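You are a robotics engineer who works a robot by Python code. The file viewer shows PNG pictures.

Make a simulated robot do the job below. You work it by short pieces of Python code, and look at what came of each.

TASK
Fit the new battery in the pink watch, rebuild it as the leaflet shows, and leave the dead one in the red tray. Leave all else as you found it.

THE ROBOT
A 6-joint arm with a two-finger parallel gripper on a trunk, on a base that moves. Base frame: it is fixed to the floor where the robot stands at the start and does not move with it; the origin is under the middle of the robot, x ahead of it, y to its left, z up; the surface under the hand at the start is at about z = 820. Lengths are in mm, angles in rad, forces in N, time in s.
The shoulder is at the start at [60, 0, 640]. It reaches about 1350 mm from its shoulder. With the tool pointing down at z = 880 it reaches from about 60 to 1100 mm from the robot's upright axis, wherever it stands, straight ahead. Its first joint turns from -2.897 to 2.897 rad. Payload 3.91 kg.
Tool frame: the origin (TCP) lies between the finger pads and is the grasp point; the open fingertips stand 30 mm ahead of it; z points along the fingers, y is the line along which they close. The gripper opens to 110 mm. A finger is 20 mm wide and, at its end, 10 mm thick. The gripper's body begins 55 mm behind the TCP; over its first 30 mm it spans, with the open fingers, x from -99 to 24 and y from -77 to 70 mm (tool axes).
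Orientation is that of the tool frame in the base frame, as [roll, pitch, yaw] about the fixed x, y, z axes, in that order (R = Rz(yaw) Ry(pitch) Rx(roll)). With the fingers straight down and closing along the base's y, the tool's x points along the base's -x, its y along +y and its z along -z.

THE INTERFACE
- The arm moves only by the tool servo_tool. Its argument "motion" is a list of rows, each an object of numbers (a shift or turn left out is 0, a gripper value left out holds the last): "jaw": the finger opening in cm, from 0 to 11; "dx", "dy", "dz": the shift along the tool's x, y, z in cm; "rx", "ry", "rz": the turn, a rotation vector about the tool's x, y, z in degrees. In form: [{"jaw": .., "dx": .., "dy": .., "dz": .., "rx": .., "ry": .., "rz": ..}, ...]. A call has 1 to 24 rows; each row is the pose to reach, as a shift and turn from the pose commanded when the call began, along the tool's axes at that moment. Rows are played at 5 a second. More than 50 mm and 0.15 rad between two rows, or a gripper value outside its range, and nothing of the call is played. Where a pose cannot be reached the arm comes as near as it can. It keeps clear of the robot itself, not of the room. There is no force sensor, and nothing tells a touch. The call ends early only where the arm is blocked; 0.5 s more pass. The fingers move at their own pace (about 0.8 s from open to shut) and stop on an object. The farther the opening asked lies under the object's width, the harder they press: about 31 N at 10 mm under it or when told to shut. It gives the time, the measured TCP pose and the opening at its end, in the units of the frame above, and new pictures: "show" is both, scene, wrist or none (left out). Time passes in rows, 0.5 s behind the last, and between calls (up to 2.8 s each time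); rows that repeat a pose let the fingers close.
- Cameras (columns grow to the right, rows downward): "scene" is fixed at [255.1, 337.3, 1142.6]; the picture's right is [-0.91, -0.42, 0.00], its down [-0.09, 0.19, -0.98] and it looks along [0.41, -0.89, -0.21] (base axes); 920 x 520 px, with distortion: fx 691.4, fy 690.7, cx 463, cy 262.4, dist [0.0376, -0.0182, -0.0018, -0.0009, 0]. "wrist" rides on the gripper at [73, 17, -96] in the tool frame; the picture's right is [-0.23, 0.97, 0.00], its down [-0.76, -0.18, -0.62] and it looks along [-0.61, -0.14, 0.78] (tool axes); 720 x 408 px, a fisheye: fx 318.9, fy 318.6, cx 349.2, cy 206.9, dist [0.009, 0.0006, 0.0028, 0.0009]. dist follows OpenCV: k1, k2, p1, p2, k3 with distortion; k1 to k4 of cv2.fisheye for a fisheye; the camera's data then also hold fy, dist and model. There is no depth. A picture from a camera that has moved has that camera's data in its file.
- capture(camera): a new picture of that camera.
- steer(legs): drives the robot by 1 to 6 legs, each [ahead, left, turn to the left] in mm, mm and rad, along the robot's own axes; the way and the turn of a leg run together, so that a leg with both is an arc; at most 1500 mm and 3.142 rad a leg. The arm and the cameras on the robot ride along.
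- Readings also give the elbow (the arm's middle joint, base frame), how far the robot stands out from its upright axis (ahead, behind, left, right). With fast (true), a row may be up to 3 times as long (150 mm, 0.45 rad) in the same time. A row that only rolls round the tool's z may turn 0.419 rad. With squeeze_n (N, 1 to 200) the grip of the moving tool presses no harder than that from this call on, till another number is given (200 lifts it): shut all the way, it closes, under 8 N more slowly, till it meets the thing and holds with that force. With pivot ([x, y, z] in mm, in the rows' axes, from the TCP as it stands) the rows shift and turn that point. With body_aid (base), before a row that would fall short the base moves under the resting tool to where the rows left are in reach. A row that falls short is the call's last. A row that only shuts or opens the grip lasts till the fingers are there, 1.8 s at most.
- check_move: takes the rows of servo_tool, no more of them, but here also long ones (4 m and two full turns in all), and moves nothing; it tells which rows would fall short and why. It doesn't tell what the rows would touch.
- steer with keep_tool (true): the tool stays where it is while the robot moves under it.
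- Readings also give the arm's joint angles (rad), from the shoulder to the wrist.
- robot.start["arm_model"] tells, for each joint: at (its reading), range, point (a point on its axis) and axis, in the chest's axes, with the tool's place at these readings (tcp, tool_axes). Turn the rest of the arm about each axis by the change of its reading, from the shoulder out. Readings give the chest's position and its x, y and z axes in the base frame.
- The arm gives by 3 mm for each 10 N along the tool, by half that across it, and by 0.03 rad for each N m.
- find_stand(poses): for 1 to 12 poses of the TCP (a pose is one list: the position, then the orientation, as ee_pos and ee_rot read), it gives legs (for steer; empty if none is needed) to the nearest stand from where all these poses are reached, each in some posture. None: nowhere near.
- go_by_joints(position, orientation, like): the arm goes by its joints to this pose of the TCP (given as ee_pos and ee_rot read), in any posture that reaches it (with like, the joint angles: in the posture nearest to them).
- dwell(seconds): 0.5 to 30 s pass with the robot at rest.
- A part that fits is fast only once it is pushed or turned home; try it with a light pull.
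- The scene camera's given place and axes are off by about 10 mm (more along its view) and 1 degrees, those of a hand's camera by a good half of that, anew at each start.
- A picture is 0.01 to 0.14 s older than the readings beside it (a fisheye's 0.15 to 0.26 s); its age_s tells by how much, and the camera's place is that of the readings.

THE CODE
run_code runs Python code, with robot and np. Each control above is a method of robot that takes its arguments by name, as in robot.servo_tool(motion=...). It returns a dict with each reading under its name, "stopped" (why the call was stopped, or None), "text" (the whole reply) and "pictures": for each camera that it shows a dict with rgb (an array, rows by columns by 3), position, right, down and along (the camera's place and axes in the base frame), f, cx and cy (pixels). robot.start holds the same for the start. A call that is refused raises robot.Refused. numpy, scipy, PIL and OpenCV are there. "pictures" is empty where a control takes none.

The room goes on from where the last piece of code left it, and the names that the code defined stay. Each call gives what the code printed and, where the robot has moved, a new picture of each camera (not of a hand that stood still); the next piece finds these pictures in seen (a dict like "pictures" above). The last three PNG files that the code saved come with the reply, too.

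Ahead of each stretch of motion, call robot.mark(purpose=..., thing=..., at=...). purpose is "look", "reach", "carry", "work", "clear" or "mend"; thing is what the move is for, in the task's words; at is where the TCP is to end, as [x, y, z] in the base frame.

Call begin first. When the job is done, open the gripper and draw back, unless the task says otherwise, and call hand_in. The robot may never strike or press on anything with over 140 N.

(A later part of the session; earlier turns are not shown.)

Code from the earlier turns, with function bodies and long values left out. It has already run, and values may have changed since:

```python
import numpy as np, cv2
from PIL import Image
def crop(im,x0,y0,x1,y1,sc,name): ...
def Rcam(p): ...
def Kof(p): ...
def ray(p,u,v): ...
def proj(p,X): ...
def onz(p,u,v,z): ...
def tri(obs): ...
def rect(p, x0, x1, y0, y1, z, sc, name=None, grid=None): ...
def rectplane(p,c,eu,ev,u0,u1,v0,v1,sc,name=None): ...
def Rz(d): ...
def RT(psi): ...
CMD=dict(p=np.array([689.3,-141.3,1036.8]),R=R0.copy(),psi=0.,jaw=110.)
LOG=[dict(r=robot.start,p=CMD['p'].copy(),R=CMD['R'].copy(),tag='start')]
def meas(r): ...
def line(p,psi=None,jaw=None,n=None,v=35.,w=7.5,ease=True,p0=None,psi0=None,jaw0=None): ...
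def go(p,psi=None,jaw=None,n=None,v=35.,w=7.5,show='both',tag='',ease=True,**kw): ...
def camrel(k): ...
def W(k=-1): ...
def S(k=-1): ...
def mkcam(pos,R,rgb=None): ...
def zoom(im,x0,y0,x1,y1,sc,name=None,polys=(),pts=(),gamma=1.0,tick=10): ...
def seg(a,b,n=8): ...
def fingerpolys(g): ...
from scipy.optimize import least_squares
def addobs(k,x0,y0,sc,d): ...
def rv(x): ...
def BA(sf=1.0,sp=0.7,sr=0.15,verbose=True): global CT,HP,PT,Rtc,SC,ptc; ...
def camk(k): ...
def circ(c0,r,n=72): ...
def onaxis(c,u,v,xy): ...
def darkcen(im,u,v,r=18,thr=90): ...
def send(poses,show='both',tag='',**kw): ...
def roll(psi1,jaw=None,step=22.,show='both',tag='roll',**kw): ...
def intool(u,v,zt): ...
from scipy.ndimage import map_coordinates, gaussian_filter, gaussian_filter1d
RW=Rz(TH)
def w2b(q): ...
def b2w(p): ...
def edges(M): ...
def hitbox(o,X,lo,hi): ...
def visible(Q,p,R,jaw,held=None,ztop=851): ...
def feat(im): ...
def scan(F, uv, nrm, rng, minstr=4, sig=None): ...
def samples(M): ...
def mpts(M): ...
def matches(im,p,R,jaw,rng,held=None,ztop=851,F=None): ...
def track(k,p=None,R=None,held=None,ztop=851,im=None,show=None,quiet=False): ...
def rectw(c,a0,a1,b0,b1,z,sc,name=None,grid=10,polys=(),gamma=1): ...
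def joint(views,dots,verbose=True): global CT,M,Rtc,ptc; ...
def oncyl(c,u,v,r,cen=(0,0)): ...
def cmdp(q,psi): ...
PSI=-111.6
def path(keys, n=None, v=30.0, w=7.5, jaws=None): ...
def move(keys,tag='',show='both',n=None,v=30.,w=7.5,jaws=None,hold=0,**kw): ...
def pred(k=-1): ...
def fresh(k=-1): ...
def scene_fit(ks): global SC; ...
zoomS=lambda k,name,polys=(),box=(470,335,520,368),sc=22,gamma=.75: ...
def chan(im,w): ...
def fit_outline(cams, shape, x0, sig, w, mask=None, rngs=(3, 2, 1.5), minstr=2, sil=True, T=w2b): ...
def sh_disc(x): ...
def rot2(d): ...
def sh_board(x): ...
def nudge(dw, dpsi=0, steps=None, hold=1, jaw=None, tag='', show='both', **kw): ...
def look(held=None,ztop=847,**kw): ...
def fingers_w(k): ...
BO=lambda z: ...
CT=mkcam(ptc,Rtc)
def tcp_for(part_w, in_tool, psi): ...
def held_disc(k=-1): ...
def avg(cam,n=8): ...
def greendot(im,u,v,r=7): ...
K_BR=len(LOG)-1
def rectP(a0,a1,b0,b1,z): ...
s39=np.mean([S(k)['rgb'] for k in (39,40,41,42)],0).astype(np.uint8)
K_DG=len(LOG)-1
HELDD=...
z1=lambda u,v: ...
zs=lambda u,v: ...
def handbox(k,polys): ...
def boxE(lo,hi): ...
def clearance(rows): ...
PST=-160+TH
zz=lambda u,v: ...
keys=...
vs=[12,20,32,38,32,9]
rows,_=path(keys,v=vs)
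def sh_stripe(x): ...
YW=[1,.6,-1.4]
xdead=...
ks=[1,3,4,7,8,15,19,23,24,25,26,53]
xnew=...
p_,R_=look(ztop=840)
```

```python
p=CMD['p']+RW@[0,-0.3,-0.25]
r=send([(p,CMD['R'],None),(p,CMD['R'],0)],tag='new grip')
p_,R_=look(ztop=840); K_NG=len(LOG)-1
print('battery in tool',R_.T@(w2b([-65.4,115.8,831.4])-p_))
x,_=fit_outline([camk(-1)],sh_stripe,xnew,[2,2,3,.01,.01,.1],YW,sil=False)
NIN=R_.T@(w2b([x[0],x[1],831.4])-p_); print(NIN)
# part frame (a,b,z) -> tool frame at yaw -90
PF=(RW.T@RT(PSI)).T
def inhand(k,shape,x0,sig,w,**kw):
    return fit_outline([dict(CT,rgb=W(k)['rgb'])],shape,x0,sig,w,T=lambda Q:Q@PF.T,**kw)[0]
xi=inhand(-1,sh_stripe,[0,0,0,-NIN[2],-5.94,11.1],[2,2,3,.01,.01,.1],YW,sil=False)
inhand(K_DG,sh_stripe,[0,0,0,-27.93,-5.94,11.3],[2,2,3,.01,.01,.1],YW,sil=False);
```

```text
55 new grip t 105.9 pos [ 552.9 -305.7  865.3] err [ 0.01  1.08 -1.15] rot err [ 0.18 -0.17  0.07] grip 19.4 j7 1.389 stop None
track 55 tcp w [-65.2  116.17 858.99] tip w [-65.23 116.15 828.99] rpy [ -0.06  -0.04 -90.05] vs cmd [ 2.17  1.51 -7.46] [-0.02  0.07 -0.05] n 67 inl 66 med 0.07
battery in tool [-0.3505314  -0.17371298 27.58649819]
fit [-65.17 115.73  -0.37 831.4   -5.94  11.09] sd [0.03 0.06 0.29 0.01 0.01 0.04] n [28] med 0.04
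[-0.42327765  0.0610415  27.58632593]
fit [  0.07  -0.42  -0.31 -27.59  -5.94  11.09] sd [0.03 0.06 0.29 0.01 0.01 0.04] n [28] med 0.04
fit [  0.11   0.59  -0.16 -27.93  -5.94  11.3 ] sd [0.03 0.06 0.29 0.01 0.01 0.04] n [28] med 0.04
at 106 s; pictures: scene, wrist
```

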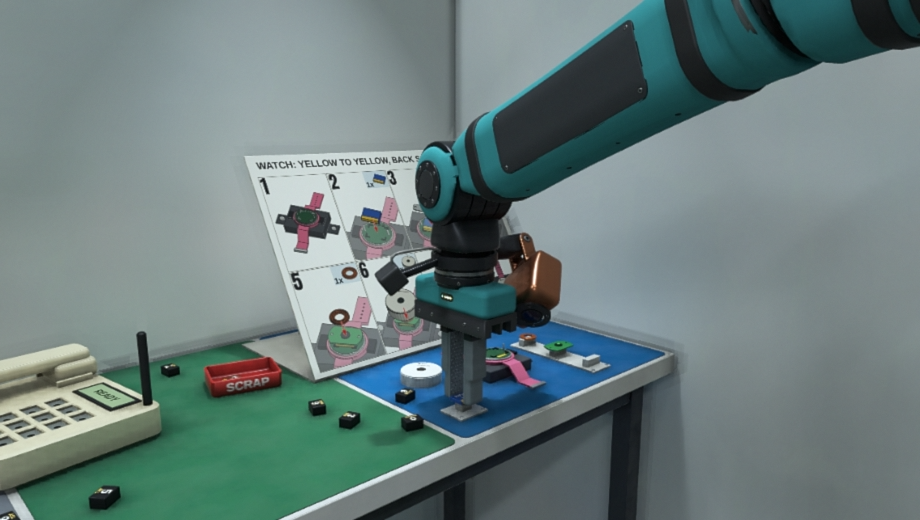

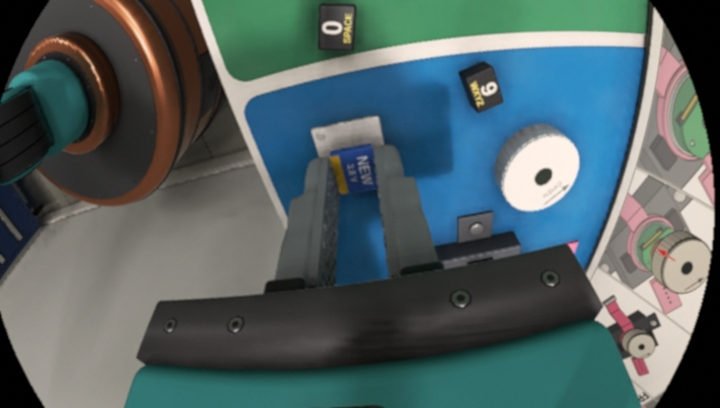

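```python
def shift(a,b,box):
    x0,y0,x1,y1=box; A=gaussian_filter(a.astype(float).mean(2),.7); B=gaussian_filter(b.astype(float).mean(2),.7); y,x=np.mgrid[y0:y1,x0:x1]
    f=lambda q:(map_coordinates(B,[y+q[1],x+q[0]],order=3)*q[2]+q[3]-A[y0:y1,x0:x1]).ravel()
    return least_squares(f,[0,0,1,0],loss='soft_l1',f_scale=4).x[:2]
print(shift(S(54)['rgb'],S(55)['rgb'],(418,280,505,325)), np.linalg.norm(SC['position']-HP[55][0])/691)
print(shift(S(53)['rgb'],np.roll(S(54)['rgb'],-7,0),(418,275,505,318))+[0,7])
```

```text
[ 0.32475107 -0.02681547] 1.0924704435110546
[0.17288981 7.65537428]
at 106 s; pictures: none, as the robot has not moved
```

```python
ZN=27.9
xi=inhand(-1,sh_stripe,[0,0,0,-ZN,-5.94,11.1],[2,2,3,.01,.01,.1],YW,sil=False)
robot.mark(purpose='carry',thing="the new battery",at=w2b([0,0.6,869.5]).tolist())
q=np.array([-xi[0],-xi[1]])
r=move([([-65.3,116,866],PSI),([-57,102,883],PSI),([q[0]-5,q[1]+9,886],PSI),([*q,881],PSI),([*q,874.5],PSI)],v=[6,18,30,9,4],tag='new over',hold=3)
p_,R_=look(held=HELDD,ztop=840)
def part_w(k,xi,z): 
    p,R=HP[k%len(LOG)]; X=b2w(p+R@PF@[xi[0],xi[1],z]); e=RW.T@R@PF@Rz(xi[2])[:,0]; return np.r_[X,np.degrees(np.arctan2(e[1],e[0]))].round(2)
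xi=inhand(-1,sh_stripe,xi,[2,2,3,.01,.01,.1],YW,sil=False); print('battery at',part_w(-1,xi,-ZN))
zoom(W()['rgb'],300,110,410,220,9,'a.png',gamma=.75);
```

```text
fit [  0.02  -0.61  -0.31 -27.9   -5.94  11.11] sd [0.03 0.06 0.29 0.01 0.01 0.04] n [28] med 0.04
56 new over t 108.4 pos [ 573.5 -436.4  879.3] err [ 1.39  0.8  -1.8 ] rot err [-0.08 -0.19  0.13] grip 19.4 j7 1.241 stop None
track 56 tcp w [  0.52   1.23 873.68] tip w [  0.67   1.26 843.68] rpy [  0.28   0.06 -89.98] vs cmd [ 1.73  0.87 -7.42] [-0.05 -0.28  0.02] n 162 inl 140 med 0.11
fit [  0.04  -0.5   -0.38 -27.9   -5.94  11.03] sd [0.03 0.06 0.3  0.01 0.01 0.05] n [28] med 0.05
battery at [  0.7    0.76 845.78  -0.37]
at 108 s; pictures: scene, wrist, a.png
```

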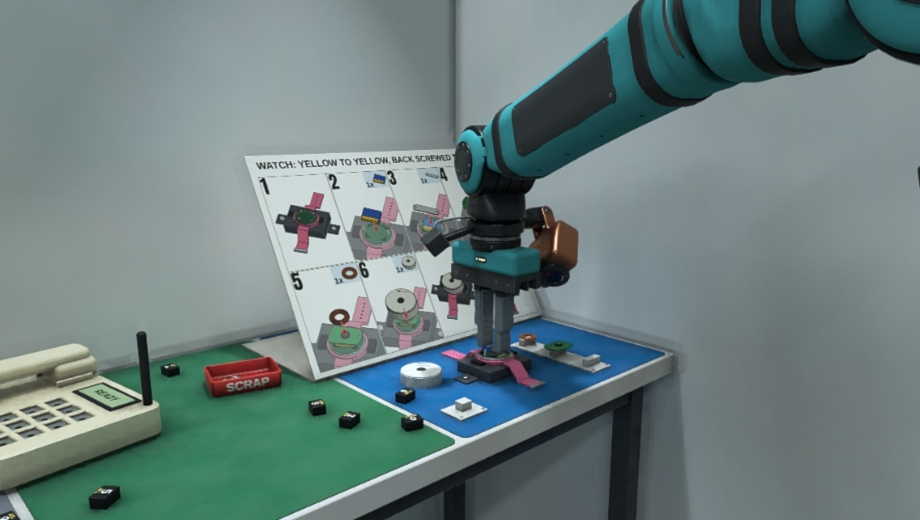

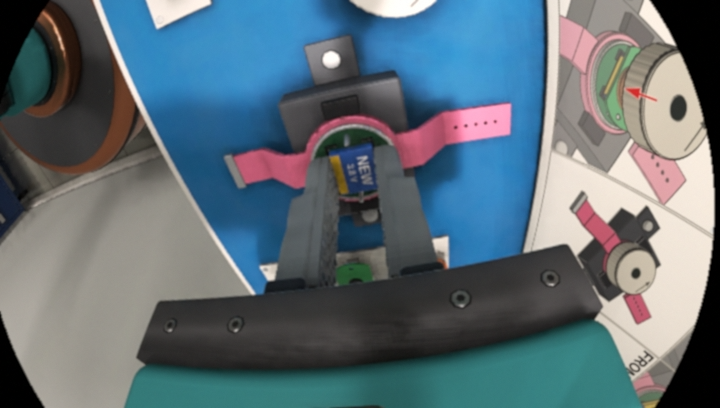

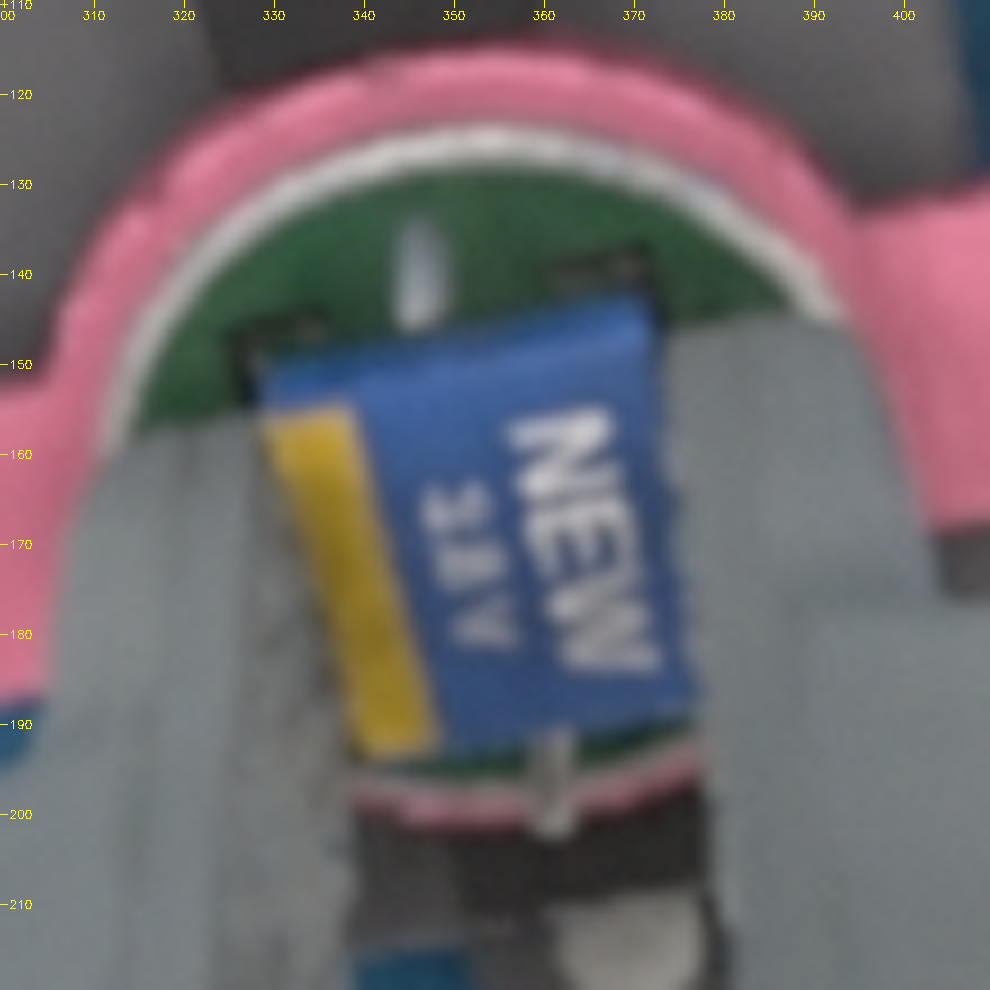

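```python
r=nudge([-0.65,-0.6,-1.0],dpsi=0.2,steps=1,hold=3,tag='new trim')
p_,R_=look(held=HELDD,ztop=840); print('battery at',part_w(-1,xi,-ZN))
```

```text
57 new trim t 109.4 pos [ 573.8 -436.9  878.5] err [ 2.51  0.62 -1.6 ] rot err [-0.03 -0.09  0.15] grip 19.4 j7 1.232 stop None
track 57 tcp w [ -0.19  -0.32 873.28] tip w [ -0.06  -0.29 843.28] rpy [  0.25   0.05 -89.5 ] vs cmd [ 1.33  0.01 -6.82] [-0.04 -0.26  0.3 ] n 160 inl 139 med 0.17
battery at [ -0.02  -0.79 845.38   0.11]
at 109 s; pictures: scene, wrist
```

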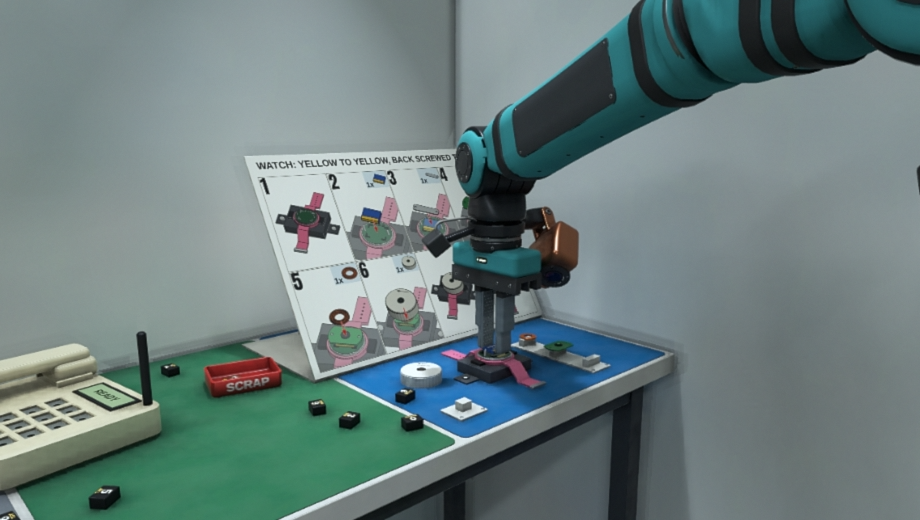

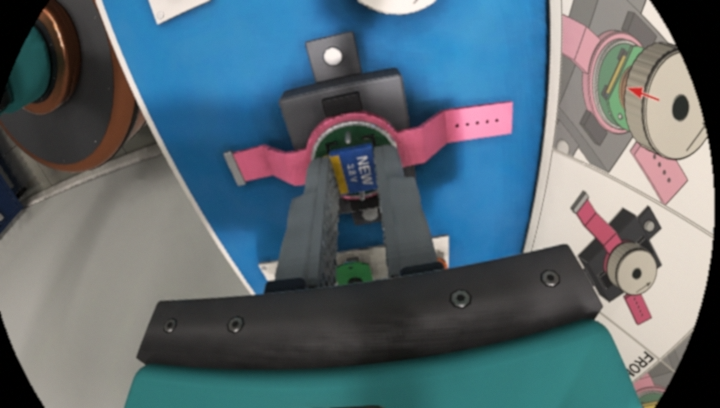

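```python
r=nudge([0,0.7,-1.0],steps=1,hold=3,tag='new trim2')
p_,R_=look(held=HELDD,ztop=840); print('battery at',part_w(-1,xi,-ZN))
```

```text
58 new trim2 t 110.4 pos [ 571.8 -436.1  877.5] err [ 0.25  0.77 -1.6 ] rot err [-0.03 -0.09  0.15] grip 19.4 j7 1.234 stop None
track 58 tcp w [  0.02   0.94 872.11] tip w [  0.13   0.96 842.11] rpy [  0.2    0.05 -89.61] vs cmd [ 1.73  0.45 -6.99] [-0.03 -0.2   0.19] n 158 inl 138 med 0.15
battery at [  0.17   0.46 844.21   0.01]
at 110 s; pictures: scene, wrist
```

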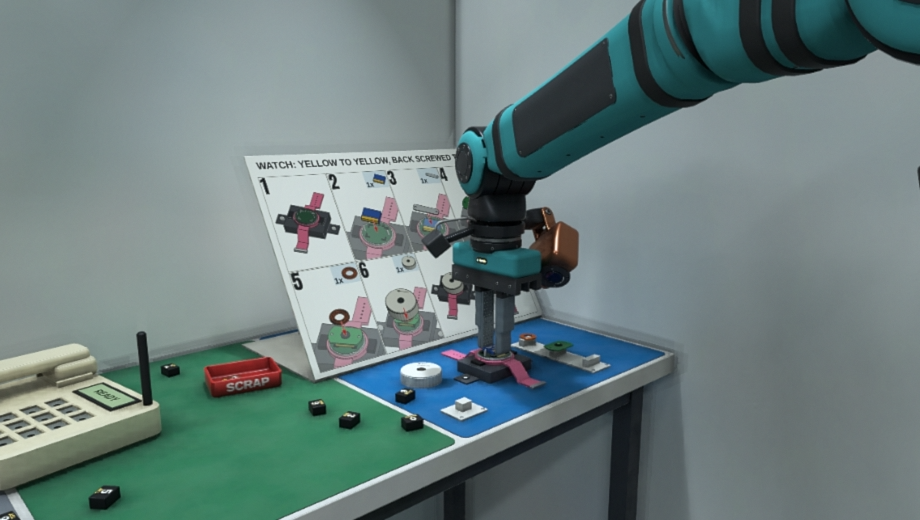

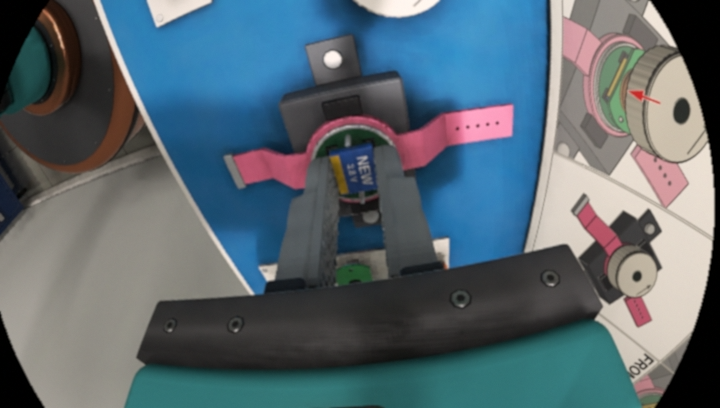

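```python
r=nudge([-0.1,-0.3,-2.8],steps=3,hold=2,tag='new in')
p_,R_=look(held=HELDD,ztop=840); xi2=inhand(-1,sh_stripe,xi,[2,2,3,.01,.01,.1],YW,sil=False); print('battery at',part_w(-1,xi2,-ZN))
zoom(W()['rgb'],300,110,410,220,9,'a.png',gamma=.75);
```

```text
59 new in t 111.4 pos [ 572.2 -437.   876.5] err [0.86 0.11 0.2 ] rot err [-0.01 -0.03  0.15] grip 19.4 j7 1.234 stop None
track 59 tcp w [ -0.11   0.4  870.42] tip w [  0.01   0.43 840.42] rpy [  0.22   0.06 -89.61] vs cmd [ 1.62  0.24 -5.88] [-0.03 -0.22  0.19] n 158 inl 138 med 0.15
fit [  0.05  -0.55  -0.43 -27.9   -5.94  11.01] sd [0.03 0.06 0.29 0.01 0.01 0.04] n [28] med 0.04
battery at [  0.05  -0.12 842.52  -0.04]
at 111 s; pictures: scene, wrist, a.png
```

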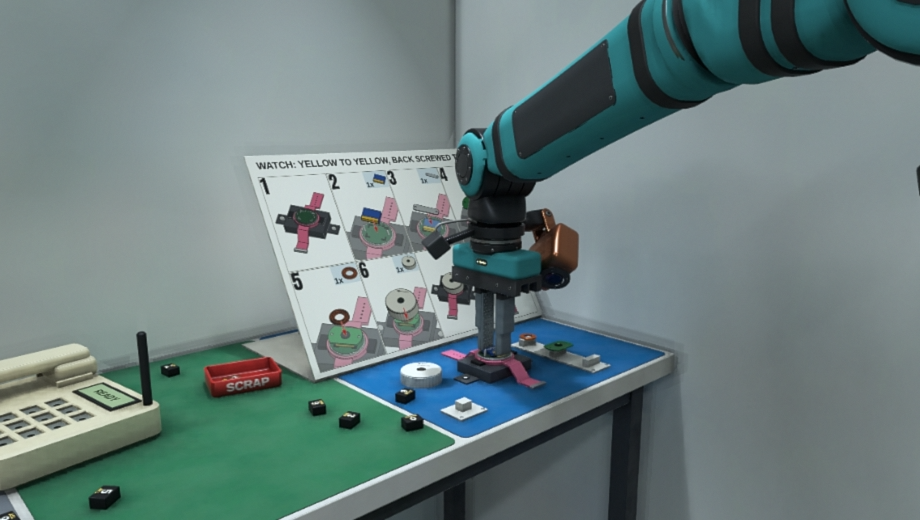

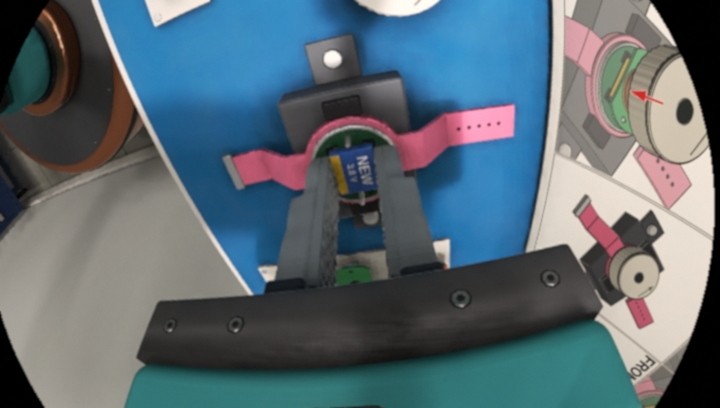

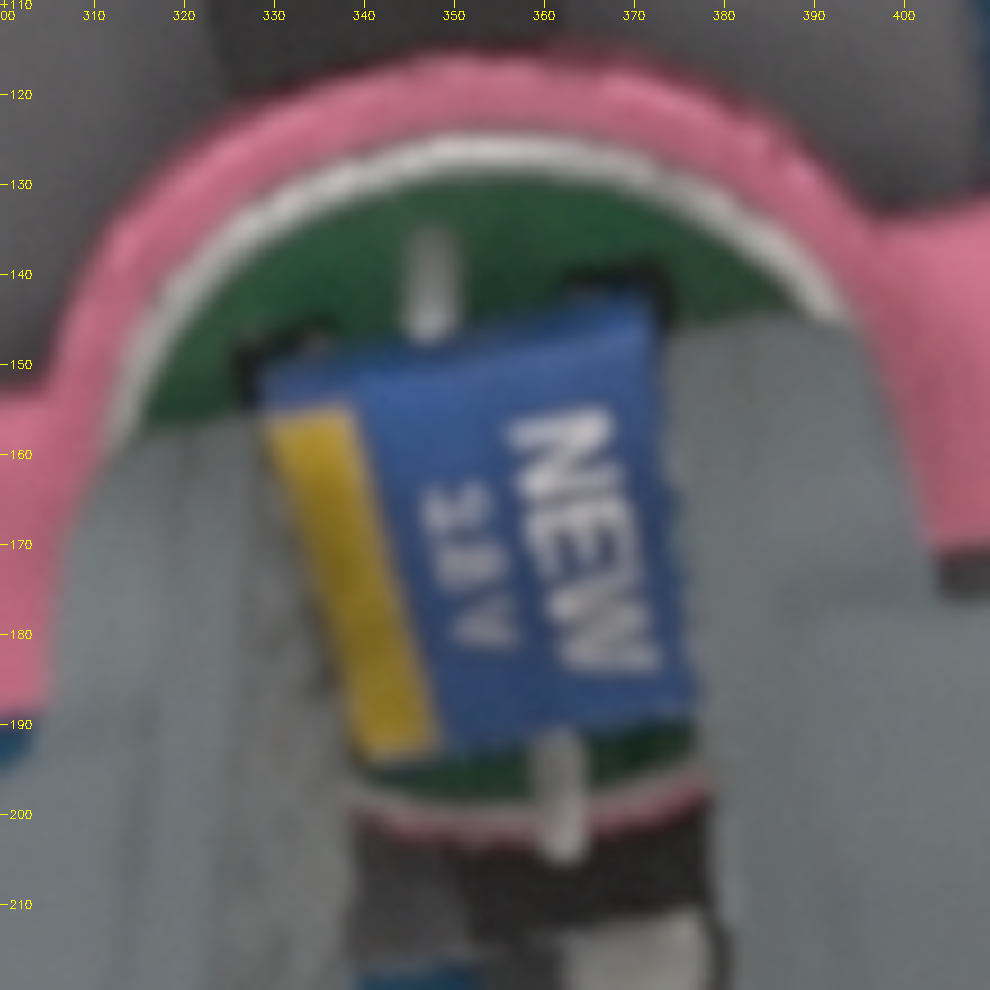

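```python
robot.mark(purpose='work',thing="the new battery",at=w2b([0,0.5,869.5]).tolist())
r=nudge([0,0,-2.6],steps=2,hold=2,tag='new press')
p_,R_=look(held=HELDD,ztop=840); xi2=inhand(-1,sh_stripe,xi,[2,2,3,.01,.01,.1],YW,sil=False); print('battery at',part_w(-1,xi2,-ZN))
a=zoom(W(K_DG)['rgb'],315,120,395,215,9,gamma=.75); b=zoom(W()['rgb'],315,120,395,215,9,gamma=.75); Image.fromarray(np.hstack([a,b])).save('a.png')
```

```text
60 new press t 112.3 pos [ 572.4 -436.   876.4] err [1.06 1.11 2.7 ] rot err [ 0.03 -0.23  0.15] grip 19.4 j7 1.232 stop None
track 60 tcp w [ -0.07   0.33 869.47] tip w [  0.09   0.4  839.47] rpy [  0.31   0.13 -89.61] vs cmd [ 1.63  0.16 -4.23] [ 0.01 -0.33  0.19] n 158 inl 143 med 0.14
fit [  0.05  -0.55  -0.48 -27.9   -5.94  11.  ] sd [0.03 0.06 0.29 0.01 0.01 0.04] n [28] med 0.03
battery at [  0.14  -0.15 841.57  -0.1 ]
at 112 s; pictures: scene, wrist, a.png
```

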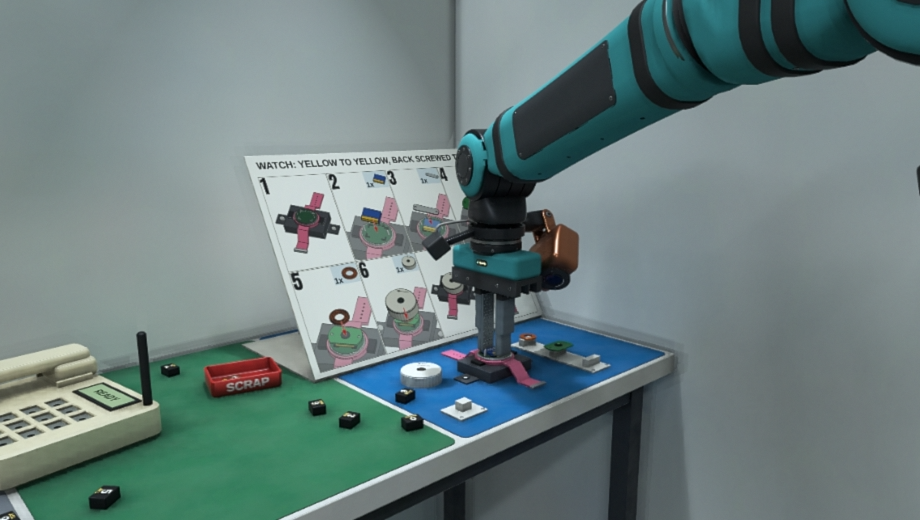

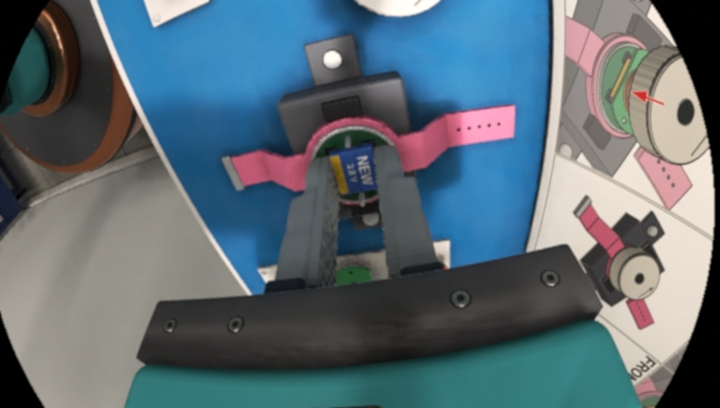

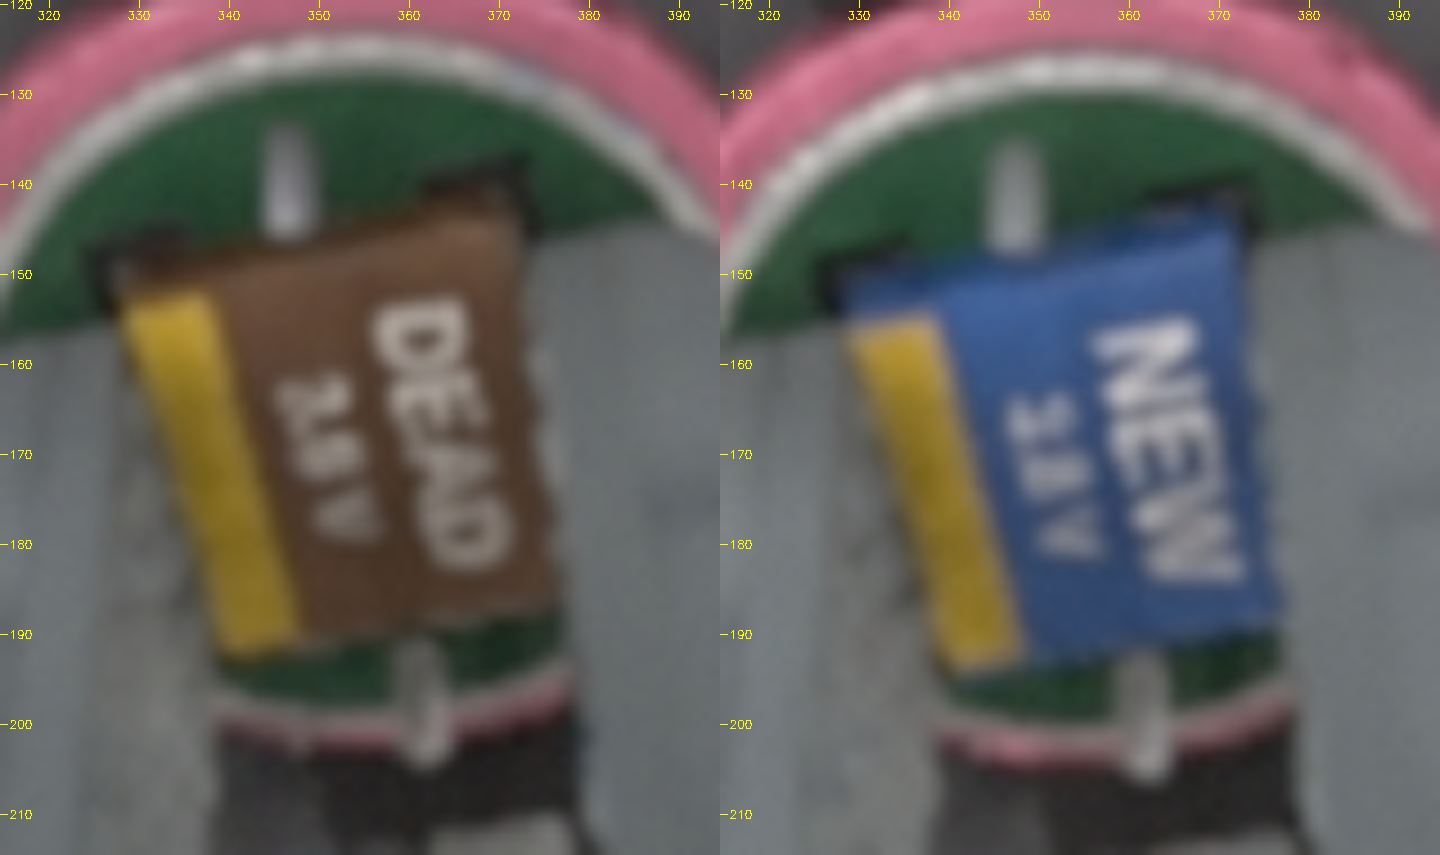

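```python
r=nudge([0,0,3.5],steps=2,hold=3,tag='new pull')
p_,R_=look(held=HELDD,ztop=840); xi2=inhand(-1,sh_stripe,xi,[2,2,3,.01,.01,.1],YW,sil=False); print('battery at',part_w(-1,xi2,-ZN))
```

```text
61 new pull t 113.4 pos [ 571.6 -435.3  877. ] err [ 0.26  1.81 -0.2 ] rot err [-0.01 -0.03  0.15] grip 19.4 j7 1.234 stop None
track 61 tcp w [ -0.24   0.45 870.97] tip w [ -0.13   0.49 840.97] rpy [  0.22   0.06 -89.62] vs cmd [ 1.51  0.34 -6.23] [-0.02 -0.23  0.18] n 158 inl 135 med 0.15
fit [  0.05  -0.53  -0.37 -27.9   -5.94  11.  ] sd [0.03 0.06 0.29 0.01 0.01 0.04] n [28] med 0.03
battery at [ -0.08  -0.04 843.07   0.  ]
at 113 s; pictures: scene, wrist
```

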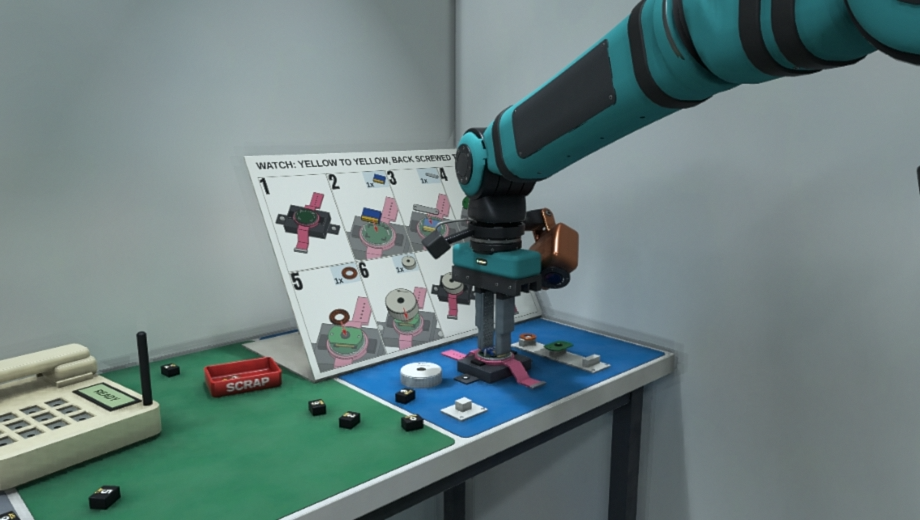

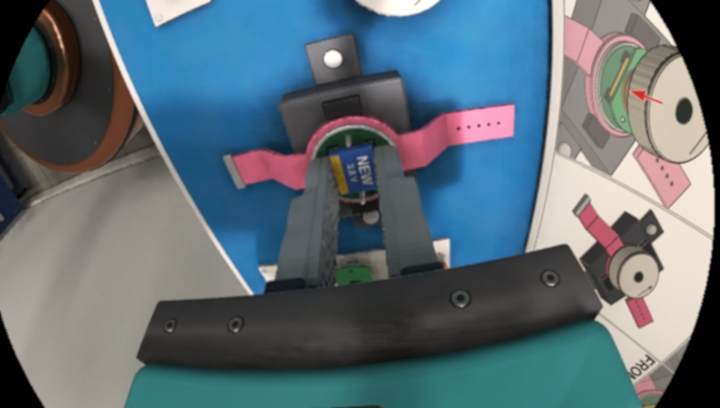

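```python
p=CMD['p'].copy(); Rr=CMD['R']
r=send([(p+[0,0,z],Rr,None) for z in (4,7,7,4,1.5,0,-1.2,-2.0,-2.0,-2.0)],tag='new reseat')
p_,R_=look(held=HELDD,ztop=840); print('battery at',part_w(-1,xi,-ZN))
if b2w(p_)[2]<870.2:
    p=CMD['p'].copy()
    r=send([(p,Rr,24),(p+[0,0,1.4],Rr,None),(p+[0,0,1.4],Rr,None),(p+[0,0,1.4],Rr,None)],tag='new let go')
    p_,R_=look(ztop=842); x,_=fit_outline([camk(-1)],sh_stripe,[0,0,0,841.6,-5.94,11.05],[2,2,3,.01,.01,.1],YW,sil=False)
zoom(W()['rgb'],300,110,410,220,9,'a.png',gamma=.75);
```

```text
62 new reseat t 115.5 pos [ 572.4 -435.9  875.8] err [1.06 1.21 0.6 ] rot err [-0.03 -0.09  0.15] grip 19.4 j7 1.234 stop None
track 62 tcp w [ -0.34   0.48 869.43] tip w [ -0.25   0.53 839.43] rpy [  0.17   0.09 -89.65] vs cmd [ 1.43  0.4  -5.77] [ 0.03 -0.19  0.15] n 160 inl 137 med 0.16
battery at [ -0.21   0.02 841.53  -0.04]
63 new let go t 117.1 pos [ 572.  -435.7  876.3] err [ 0.66  1.41 -0.3 ] rot err [-0.01 -0.03  0.15] grip 24.3 j7 1.234 stop None
track 63 tcp w [ -0.63   1.29 869.77] tip w [ -0.55   1.3  839.77] rpy [  0.15   0.03 -89.59] vs cmd [ 1.46  1.26 -6.83] [-0.03 -0.15  0.21] n 161 inl 136 med 0.15
fit [ -0.16   0.1    0.05 841.6   -5.94  10.94] sd [0.03 0.07 0.3  0.01 0.01 0.05] n [28] med 0.05
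at 117 s; pictures: scene, wrist, a.png
```

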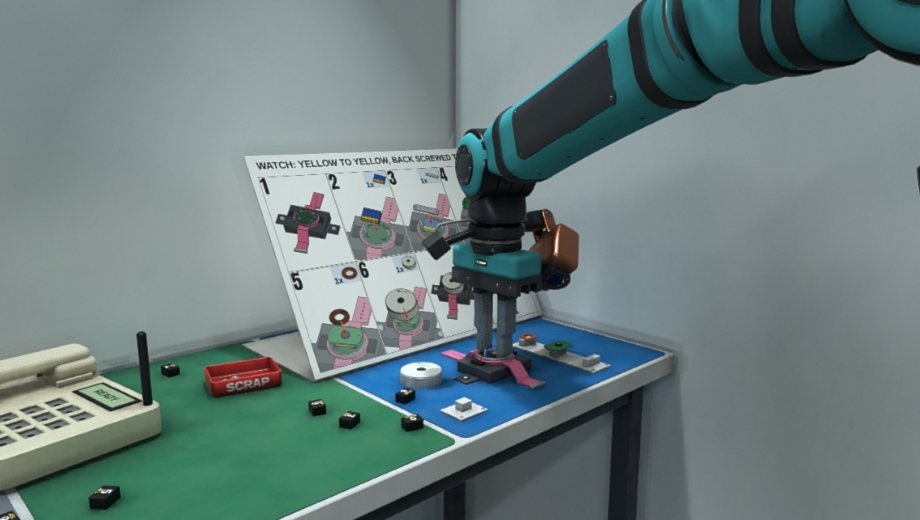

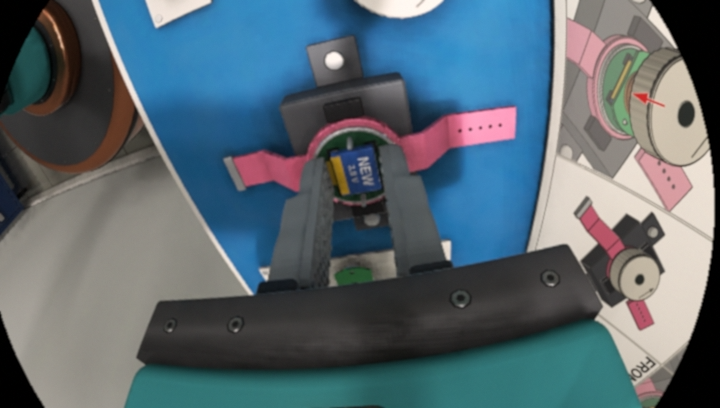

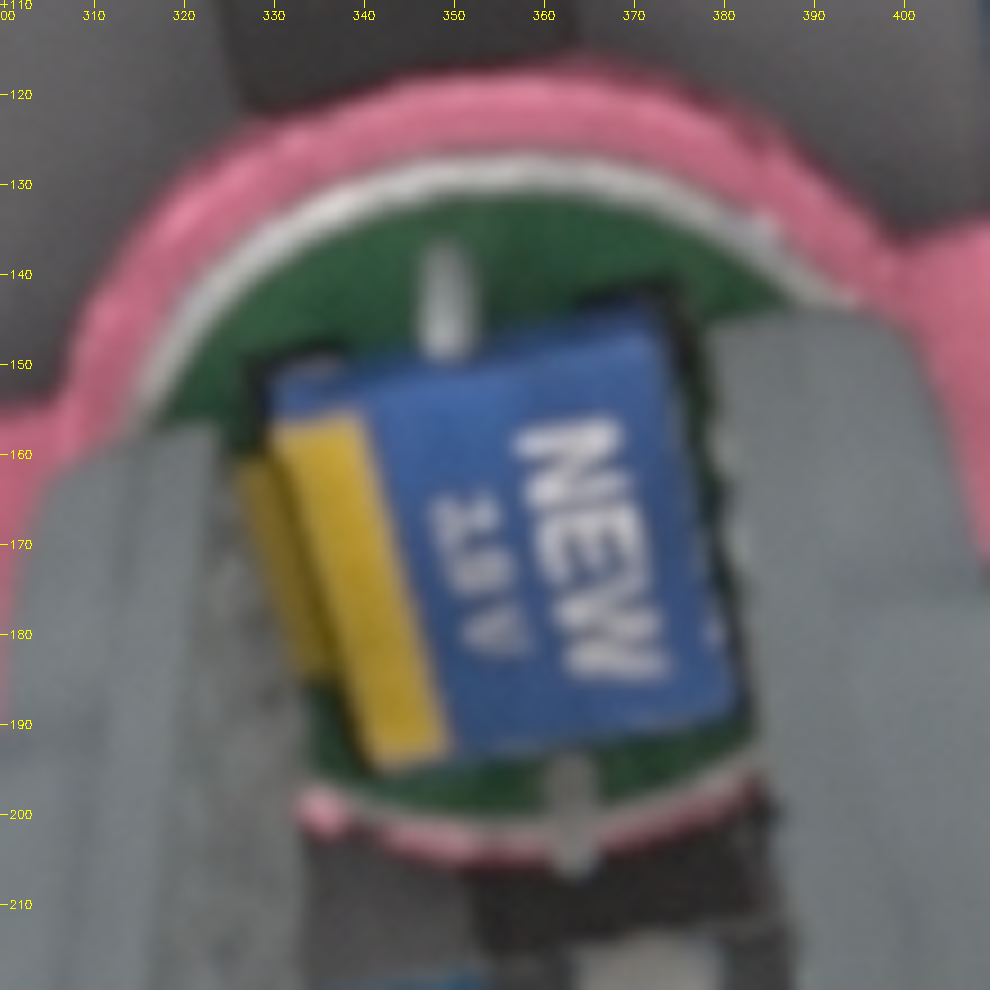

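```python
p=CMD['p']+RW@[0.4,-0.3,0.5]; Rr=CMD['R']
r=send([(p,Rr,None),(p,Rr,0)],tag='new regrip'); p_,R_=look(ztop=842)
zg=b2w(p_)[2]; x,_=fit_outline([camk(-1)],sh_stripe,[0,0,0,841.6,-5.94,11.05],[2,2,3,.01,.01,.1],YW,sil=False)
r=send([(p-[0,0,z],Rr,None) for z in (2,3.6,3.6,3.6)],tag='new press2'); p_,R_=look(ztop=842)
x,_=fit_outline([camk(-1)],sh_stripe,[0,0,0,841.6,-5.94,11.05],[2,2,3,.01,.01,.1],YW,sil=False)
r=send([(p-[0,0,z],Rr,None) for z in (1.5,0,-0.6,-0.6,-0.6,-0.6)],tag='new pull2'); p_,R_=look(ztop=842)
x,_=fit_outline([camk(-1)],sh_stripe,[0,0,0,841.6,-5.94,11.05],[2,2,3,.01,.01,.1],YW,sil=False)
```

```text
64 new regrip t 118.0 pos [ 572.7 -436.4  876. ] err [ 1.1   1.14 -1.1 ] rot err [0.09 0.06 0.21] grip 19.2 j7 1.234 stop None
track 64 tcp w [  0.17   0.21 870.6 ] tip w [  0.17   0.26 840.6 ] rpy [ -0.     0.1  -89.62] vs cmd [ 1.54  0.38 -6.5 ] [ 0.09 -0.03  0.18] n 159 inl 139 med 0.16
fit [  0.17  -0.6   -0.15 841.6   -5.94  11.04] sd [0.03 0.06 0.29 0.01 0.01 0.04] n [28] med 0.02
65 new press2 t 118.8 pos [ 572.2 -436.   875.8] err [0.6  1.54 2.3 ] rot err [0.07 0.01 0.21] grip 19.2 j7 1.234 stop None
track 65 tcp w [ -0.4    0.07 869.9 ] tip w [ -0.37   0.14 839.9 ] rpy [  0.06   0.13 -89.63] vs cmd [ 0.96  0.47 -3.6 ] [ 0.1  -0.1   0.17] n 157 inl 140 med 0.15
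fit [ -0.34  -0.45  -0.02 841.6   -5.94  10.98] sd [0.03 0.06 0.29 0.01 0.01 0.05] n [28] med 0.04
66 new pull2 t 120.1 pos [ 573.2 -436.9  876.6] err [ 1.6   0.64 -1.1 ] rot err [0.09 0.06 0.21] grip 19.2 j7 1.234 stop None
track 66 tcp w [  0.39   0.31 871.34] tip w [  0.37   0.38 841.34] rpy [ -0.03   0.12 -89.62] vs cmd [ 1.78  0.4  -6.36] [ 0.12 -0.02  0.18] n 158 inl 138 med 0.17
fit [  0.18  -1.14   0.01 841.6   -5.94  11.13] sd [0.03 0.06 0.29 0.01 0.01 0.05] n [28] med 0.03
at 120 s; pictures: scene, wrist
```

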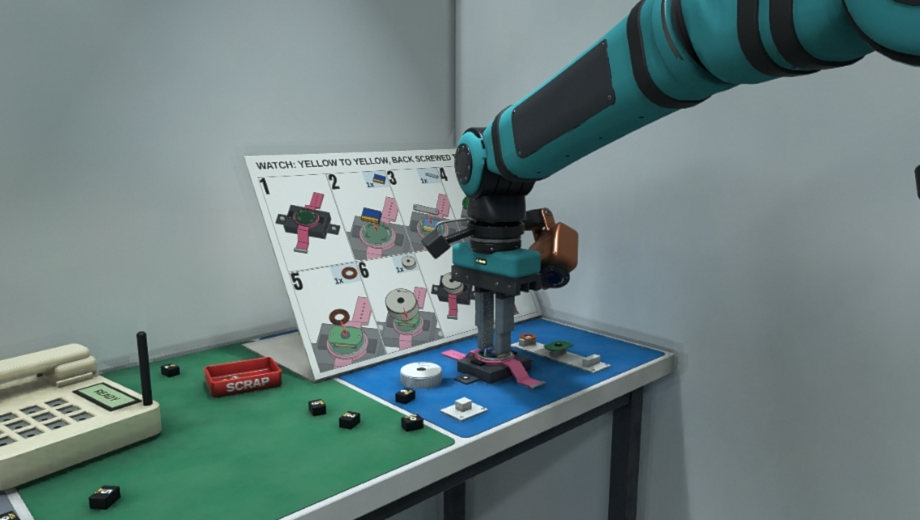

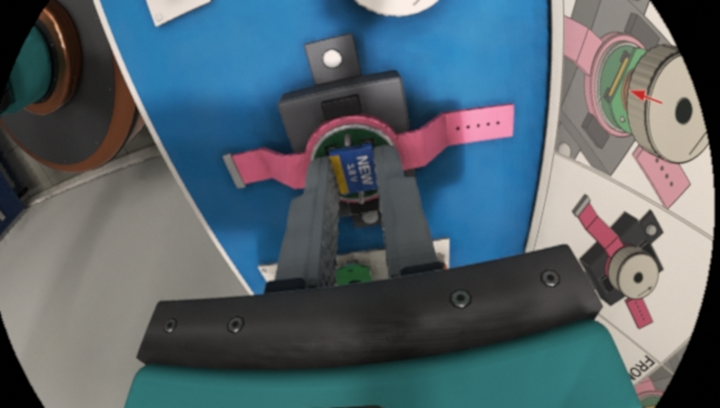

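```python
r=nudge([-0.15,0.25,-2.6],steps=2,hold=1,tag='new set'); p_,R_=look(ztop=842)
robot.mark(purpose='clear',thing="the new battery",at=w2b([0,0,882]).tolist())
p=CMD['p']+[0,0,1.0]
r=send([(CMD['p'],CMD['R'],25),(p,CMD['R'],None)],tag='new release'); p_,R_=look(ztop=842); K_NR=len(LOG)-1
x,_=fit_outline([camk(-1)],sh_stripe,[0,0,0,841.6,-5.94,11.05],[2,2,3,.01,.01,.1],YW,sil=False)
xb,_=fit_outline([camk(K_BR)],sh_board,[-20.6,-103.3,0,13.25,20.95,829.5,1.6],[1,1,2,.2,.2,.02,1],[-.5,1,0],sil=False,mask=lambda j,Q,uv,near:abs(Q[:,1]+103.3)>14)
robot.mark(purpose='reach',thing="the strip and the green board",at=w2b([-20.6,-103.5,856.5]).tolist())
r=move([([0,0,878],PSI),([-4,-18,885],PSI),([-18.5,-92,878],PSI),([-20.6,-103.6,866],PSI)],v=[6,15,28,10],tag='to board',jaws=[(0.35,35)],hold=3)
p_,R_=look(ztop=842)
xb,_=fit_outline([camk(-1)],sh_board,[-20.6,-103.3,0,13.25,20.95,829.5,1.6],[1,1,2,.2,.2,.02,1],[-.5,1,0],sil=False,mask=lambda j,Q,uv,near:abs(Q[:,1]+103.3)>14)
sa=avg('scene',6)
a=zoom(s39,472,339,518,366,26,gamma=.75,tick=5); b=zoom(sa,472,339,518,366,26,gamma=.75,tick=5); Image.fromarray(np.vstack([a,b])).save('b.png')
zoom(W()['rgb'],300,105,410,215,9,'a.png',gamma=.75);
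for im,kk,hb in ((s39,43,11.3),(sa,K_NR,11.0)): fit_outline([dict(SC,rgb=im),camk(kk)],sh_stripe,[0,0,0,841.6,-5.94,hb],[2,2,3,3,.01,.1],YW,sil=False)
```

```text
67 new set t 120.8 pos [ 573.9 -436.3  875.8] err [2.34 0.95 0.7 ] rot err [0.09 0.06 0.21] grip 19.2 j7 1.236 stop None
track 67 tcp w [  0.31   0.53 870.96] tip w [  0.3    0.55 840.96] rpy [ -0.01   0.04 -89.61] vs cmd [ 1.83  0.34 -4.14] [ 0.04 -0.01  0.19] n 157 inl 141 med 0.14
68 new release t 121.8 pos [ 572.7 -435.1  875. ] err [ 1.14  2.15 -1.1 ] rot err [-0.4  -0.07  0.27] grip 25.2 j7 1.237 stop None
track 68 tcp w [ -0.19   0.54 869.21] tip w [ -0.06   0.41 839.21] rpy [  0.24  -0.24 -89.64] vs cmd [ 1.37  0.54 -6.89] [-0.31 -0.14  0.16] n 160 inl 140 med 0.14
fit [  0.18   0.03   0.01 841.6   -5.94  11.01] sd [0.03 0.06 0.29 0.01 0.01 0.04] n [28] med 0.03
fit [ -20.83 -103.12    1.53   13.2    20.64  829.5     1.6 ] sd [0.07 0.04 0.91 0.2  0.04 0.02 1.  ] n [34] med 0.16
69 to board t 124.0 pos [ 515.5 -523.9  870.4] err [ 0.89  2.62 -2.2 ] rot err [-0.32 -0.03  0.47] grip 35.4 j7 1.086 stop None
track 69 tcp w [ -20.62 -103.39  865.68] tip w [ -20.6  -103.44  835.68] rpy [  0.02  -0.09 -89.65] vs cmd [ 1.07  0.69 -6.92] [-0.09  0.01  0.35] n 185 inl 161 med 0.16
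fit [ -20.52 -103.17   -0.96   13.21   20.49  829.5     1.6 ] sd [0.1  0.04 0.98 0.19 0.04 0.02 1.  ] n [33] med 0.17
fit [  0.13   0.47   0.   842.36  -5.94  11.28] sd [0.03 0.09 0.3  0.09 0.01 0.05] n [28, 28] med 0.08
fit [  0.23   0.22   0.01 841.88  -5.94  11.  ] sd [0.03 0.08 0.28 0.08 0.01 0.04] n [28, 28] med 0.04
at 124 s; pictures: scene, wrist, b.png, a.png
```

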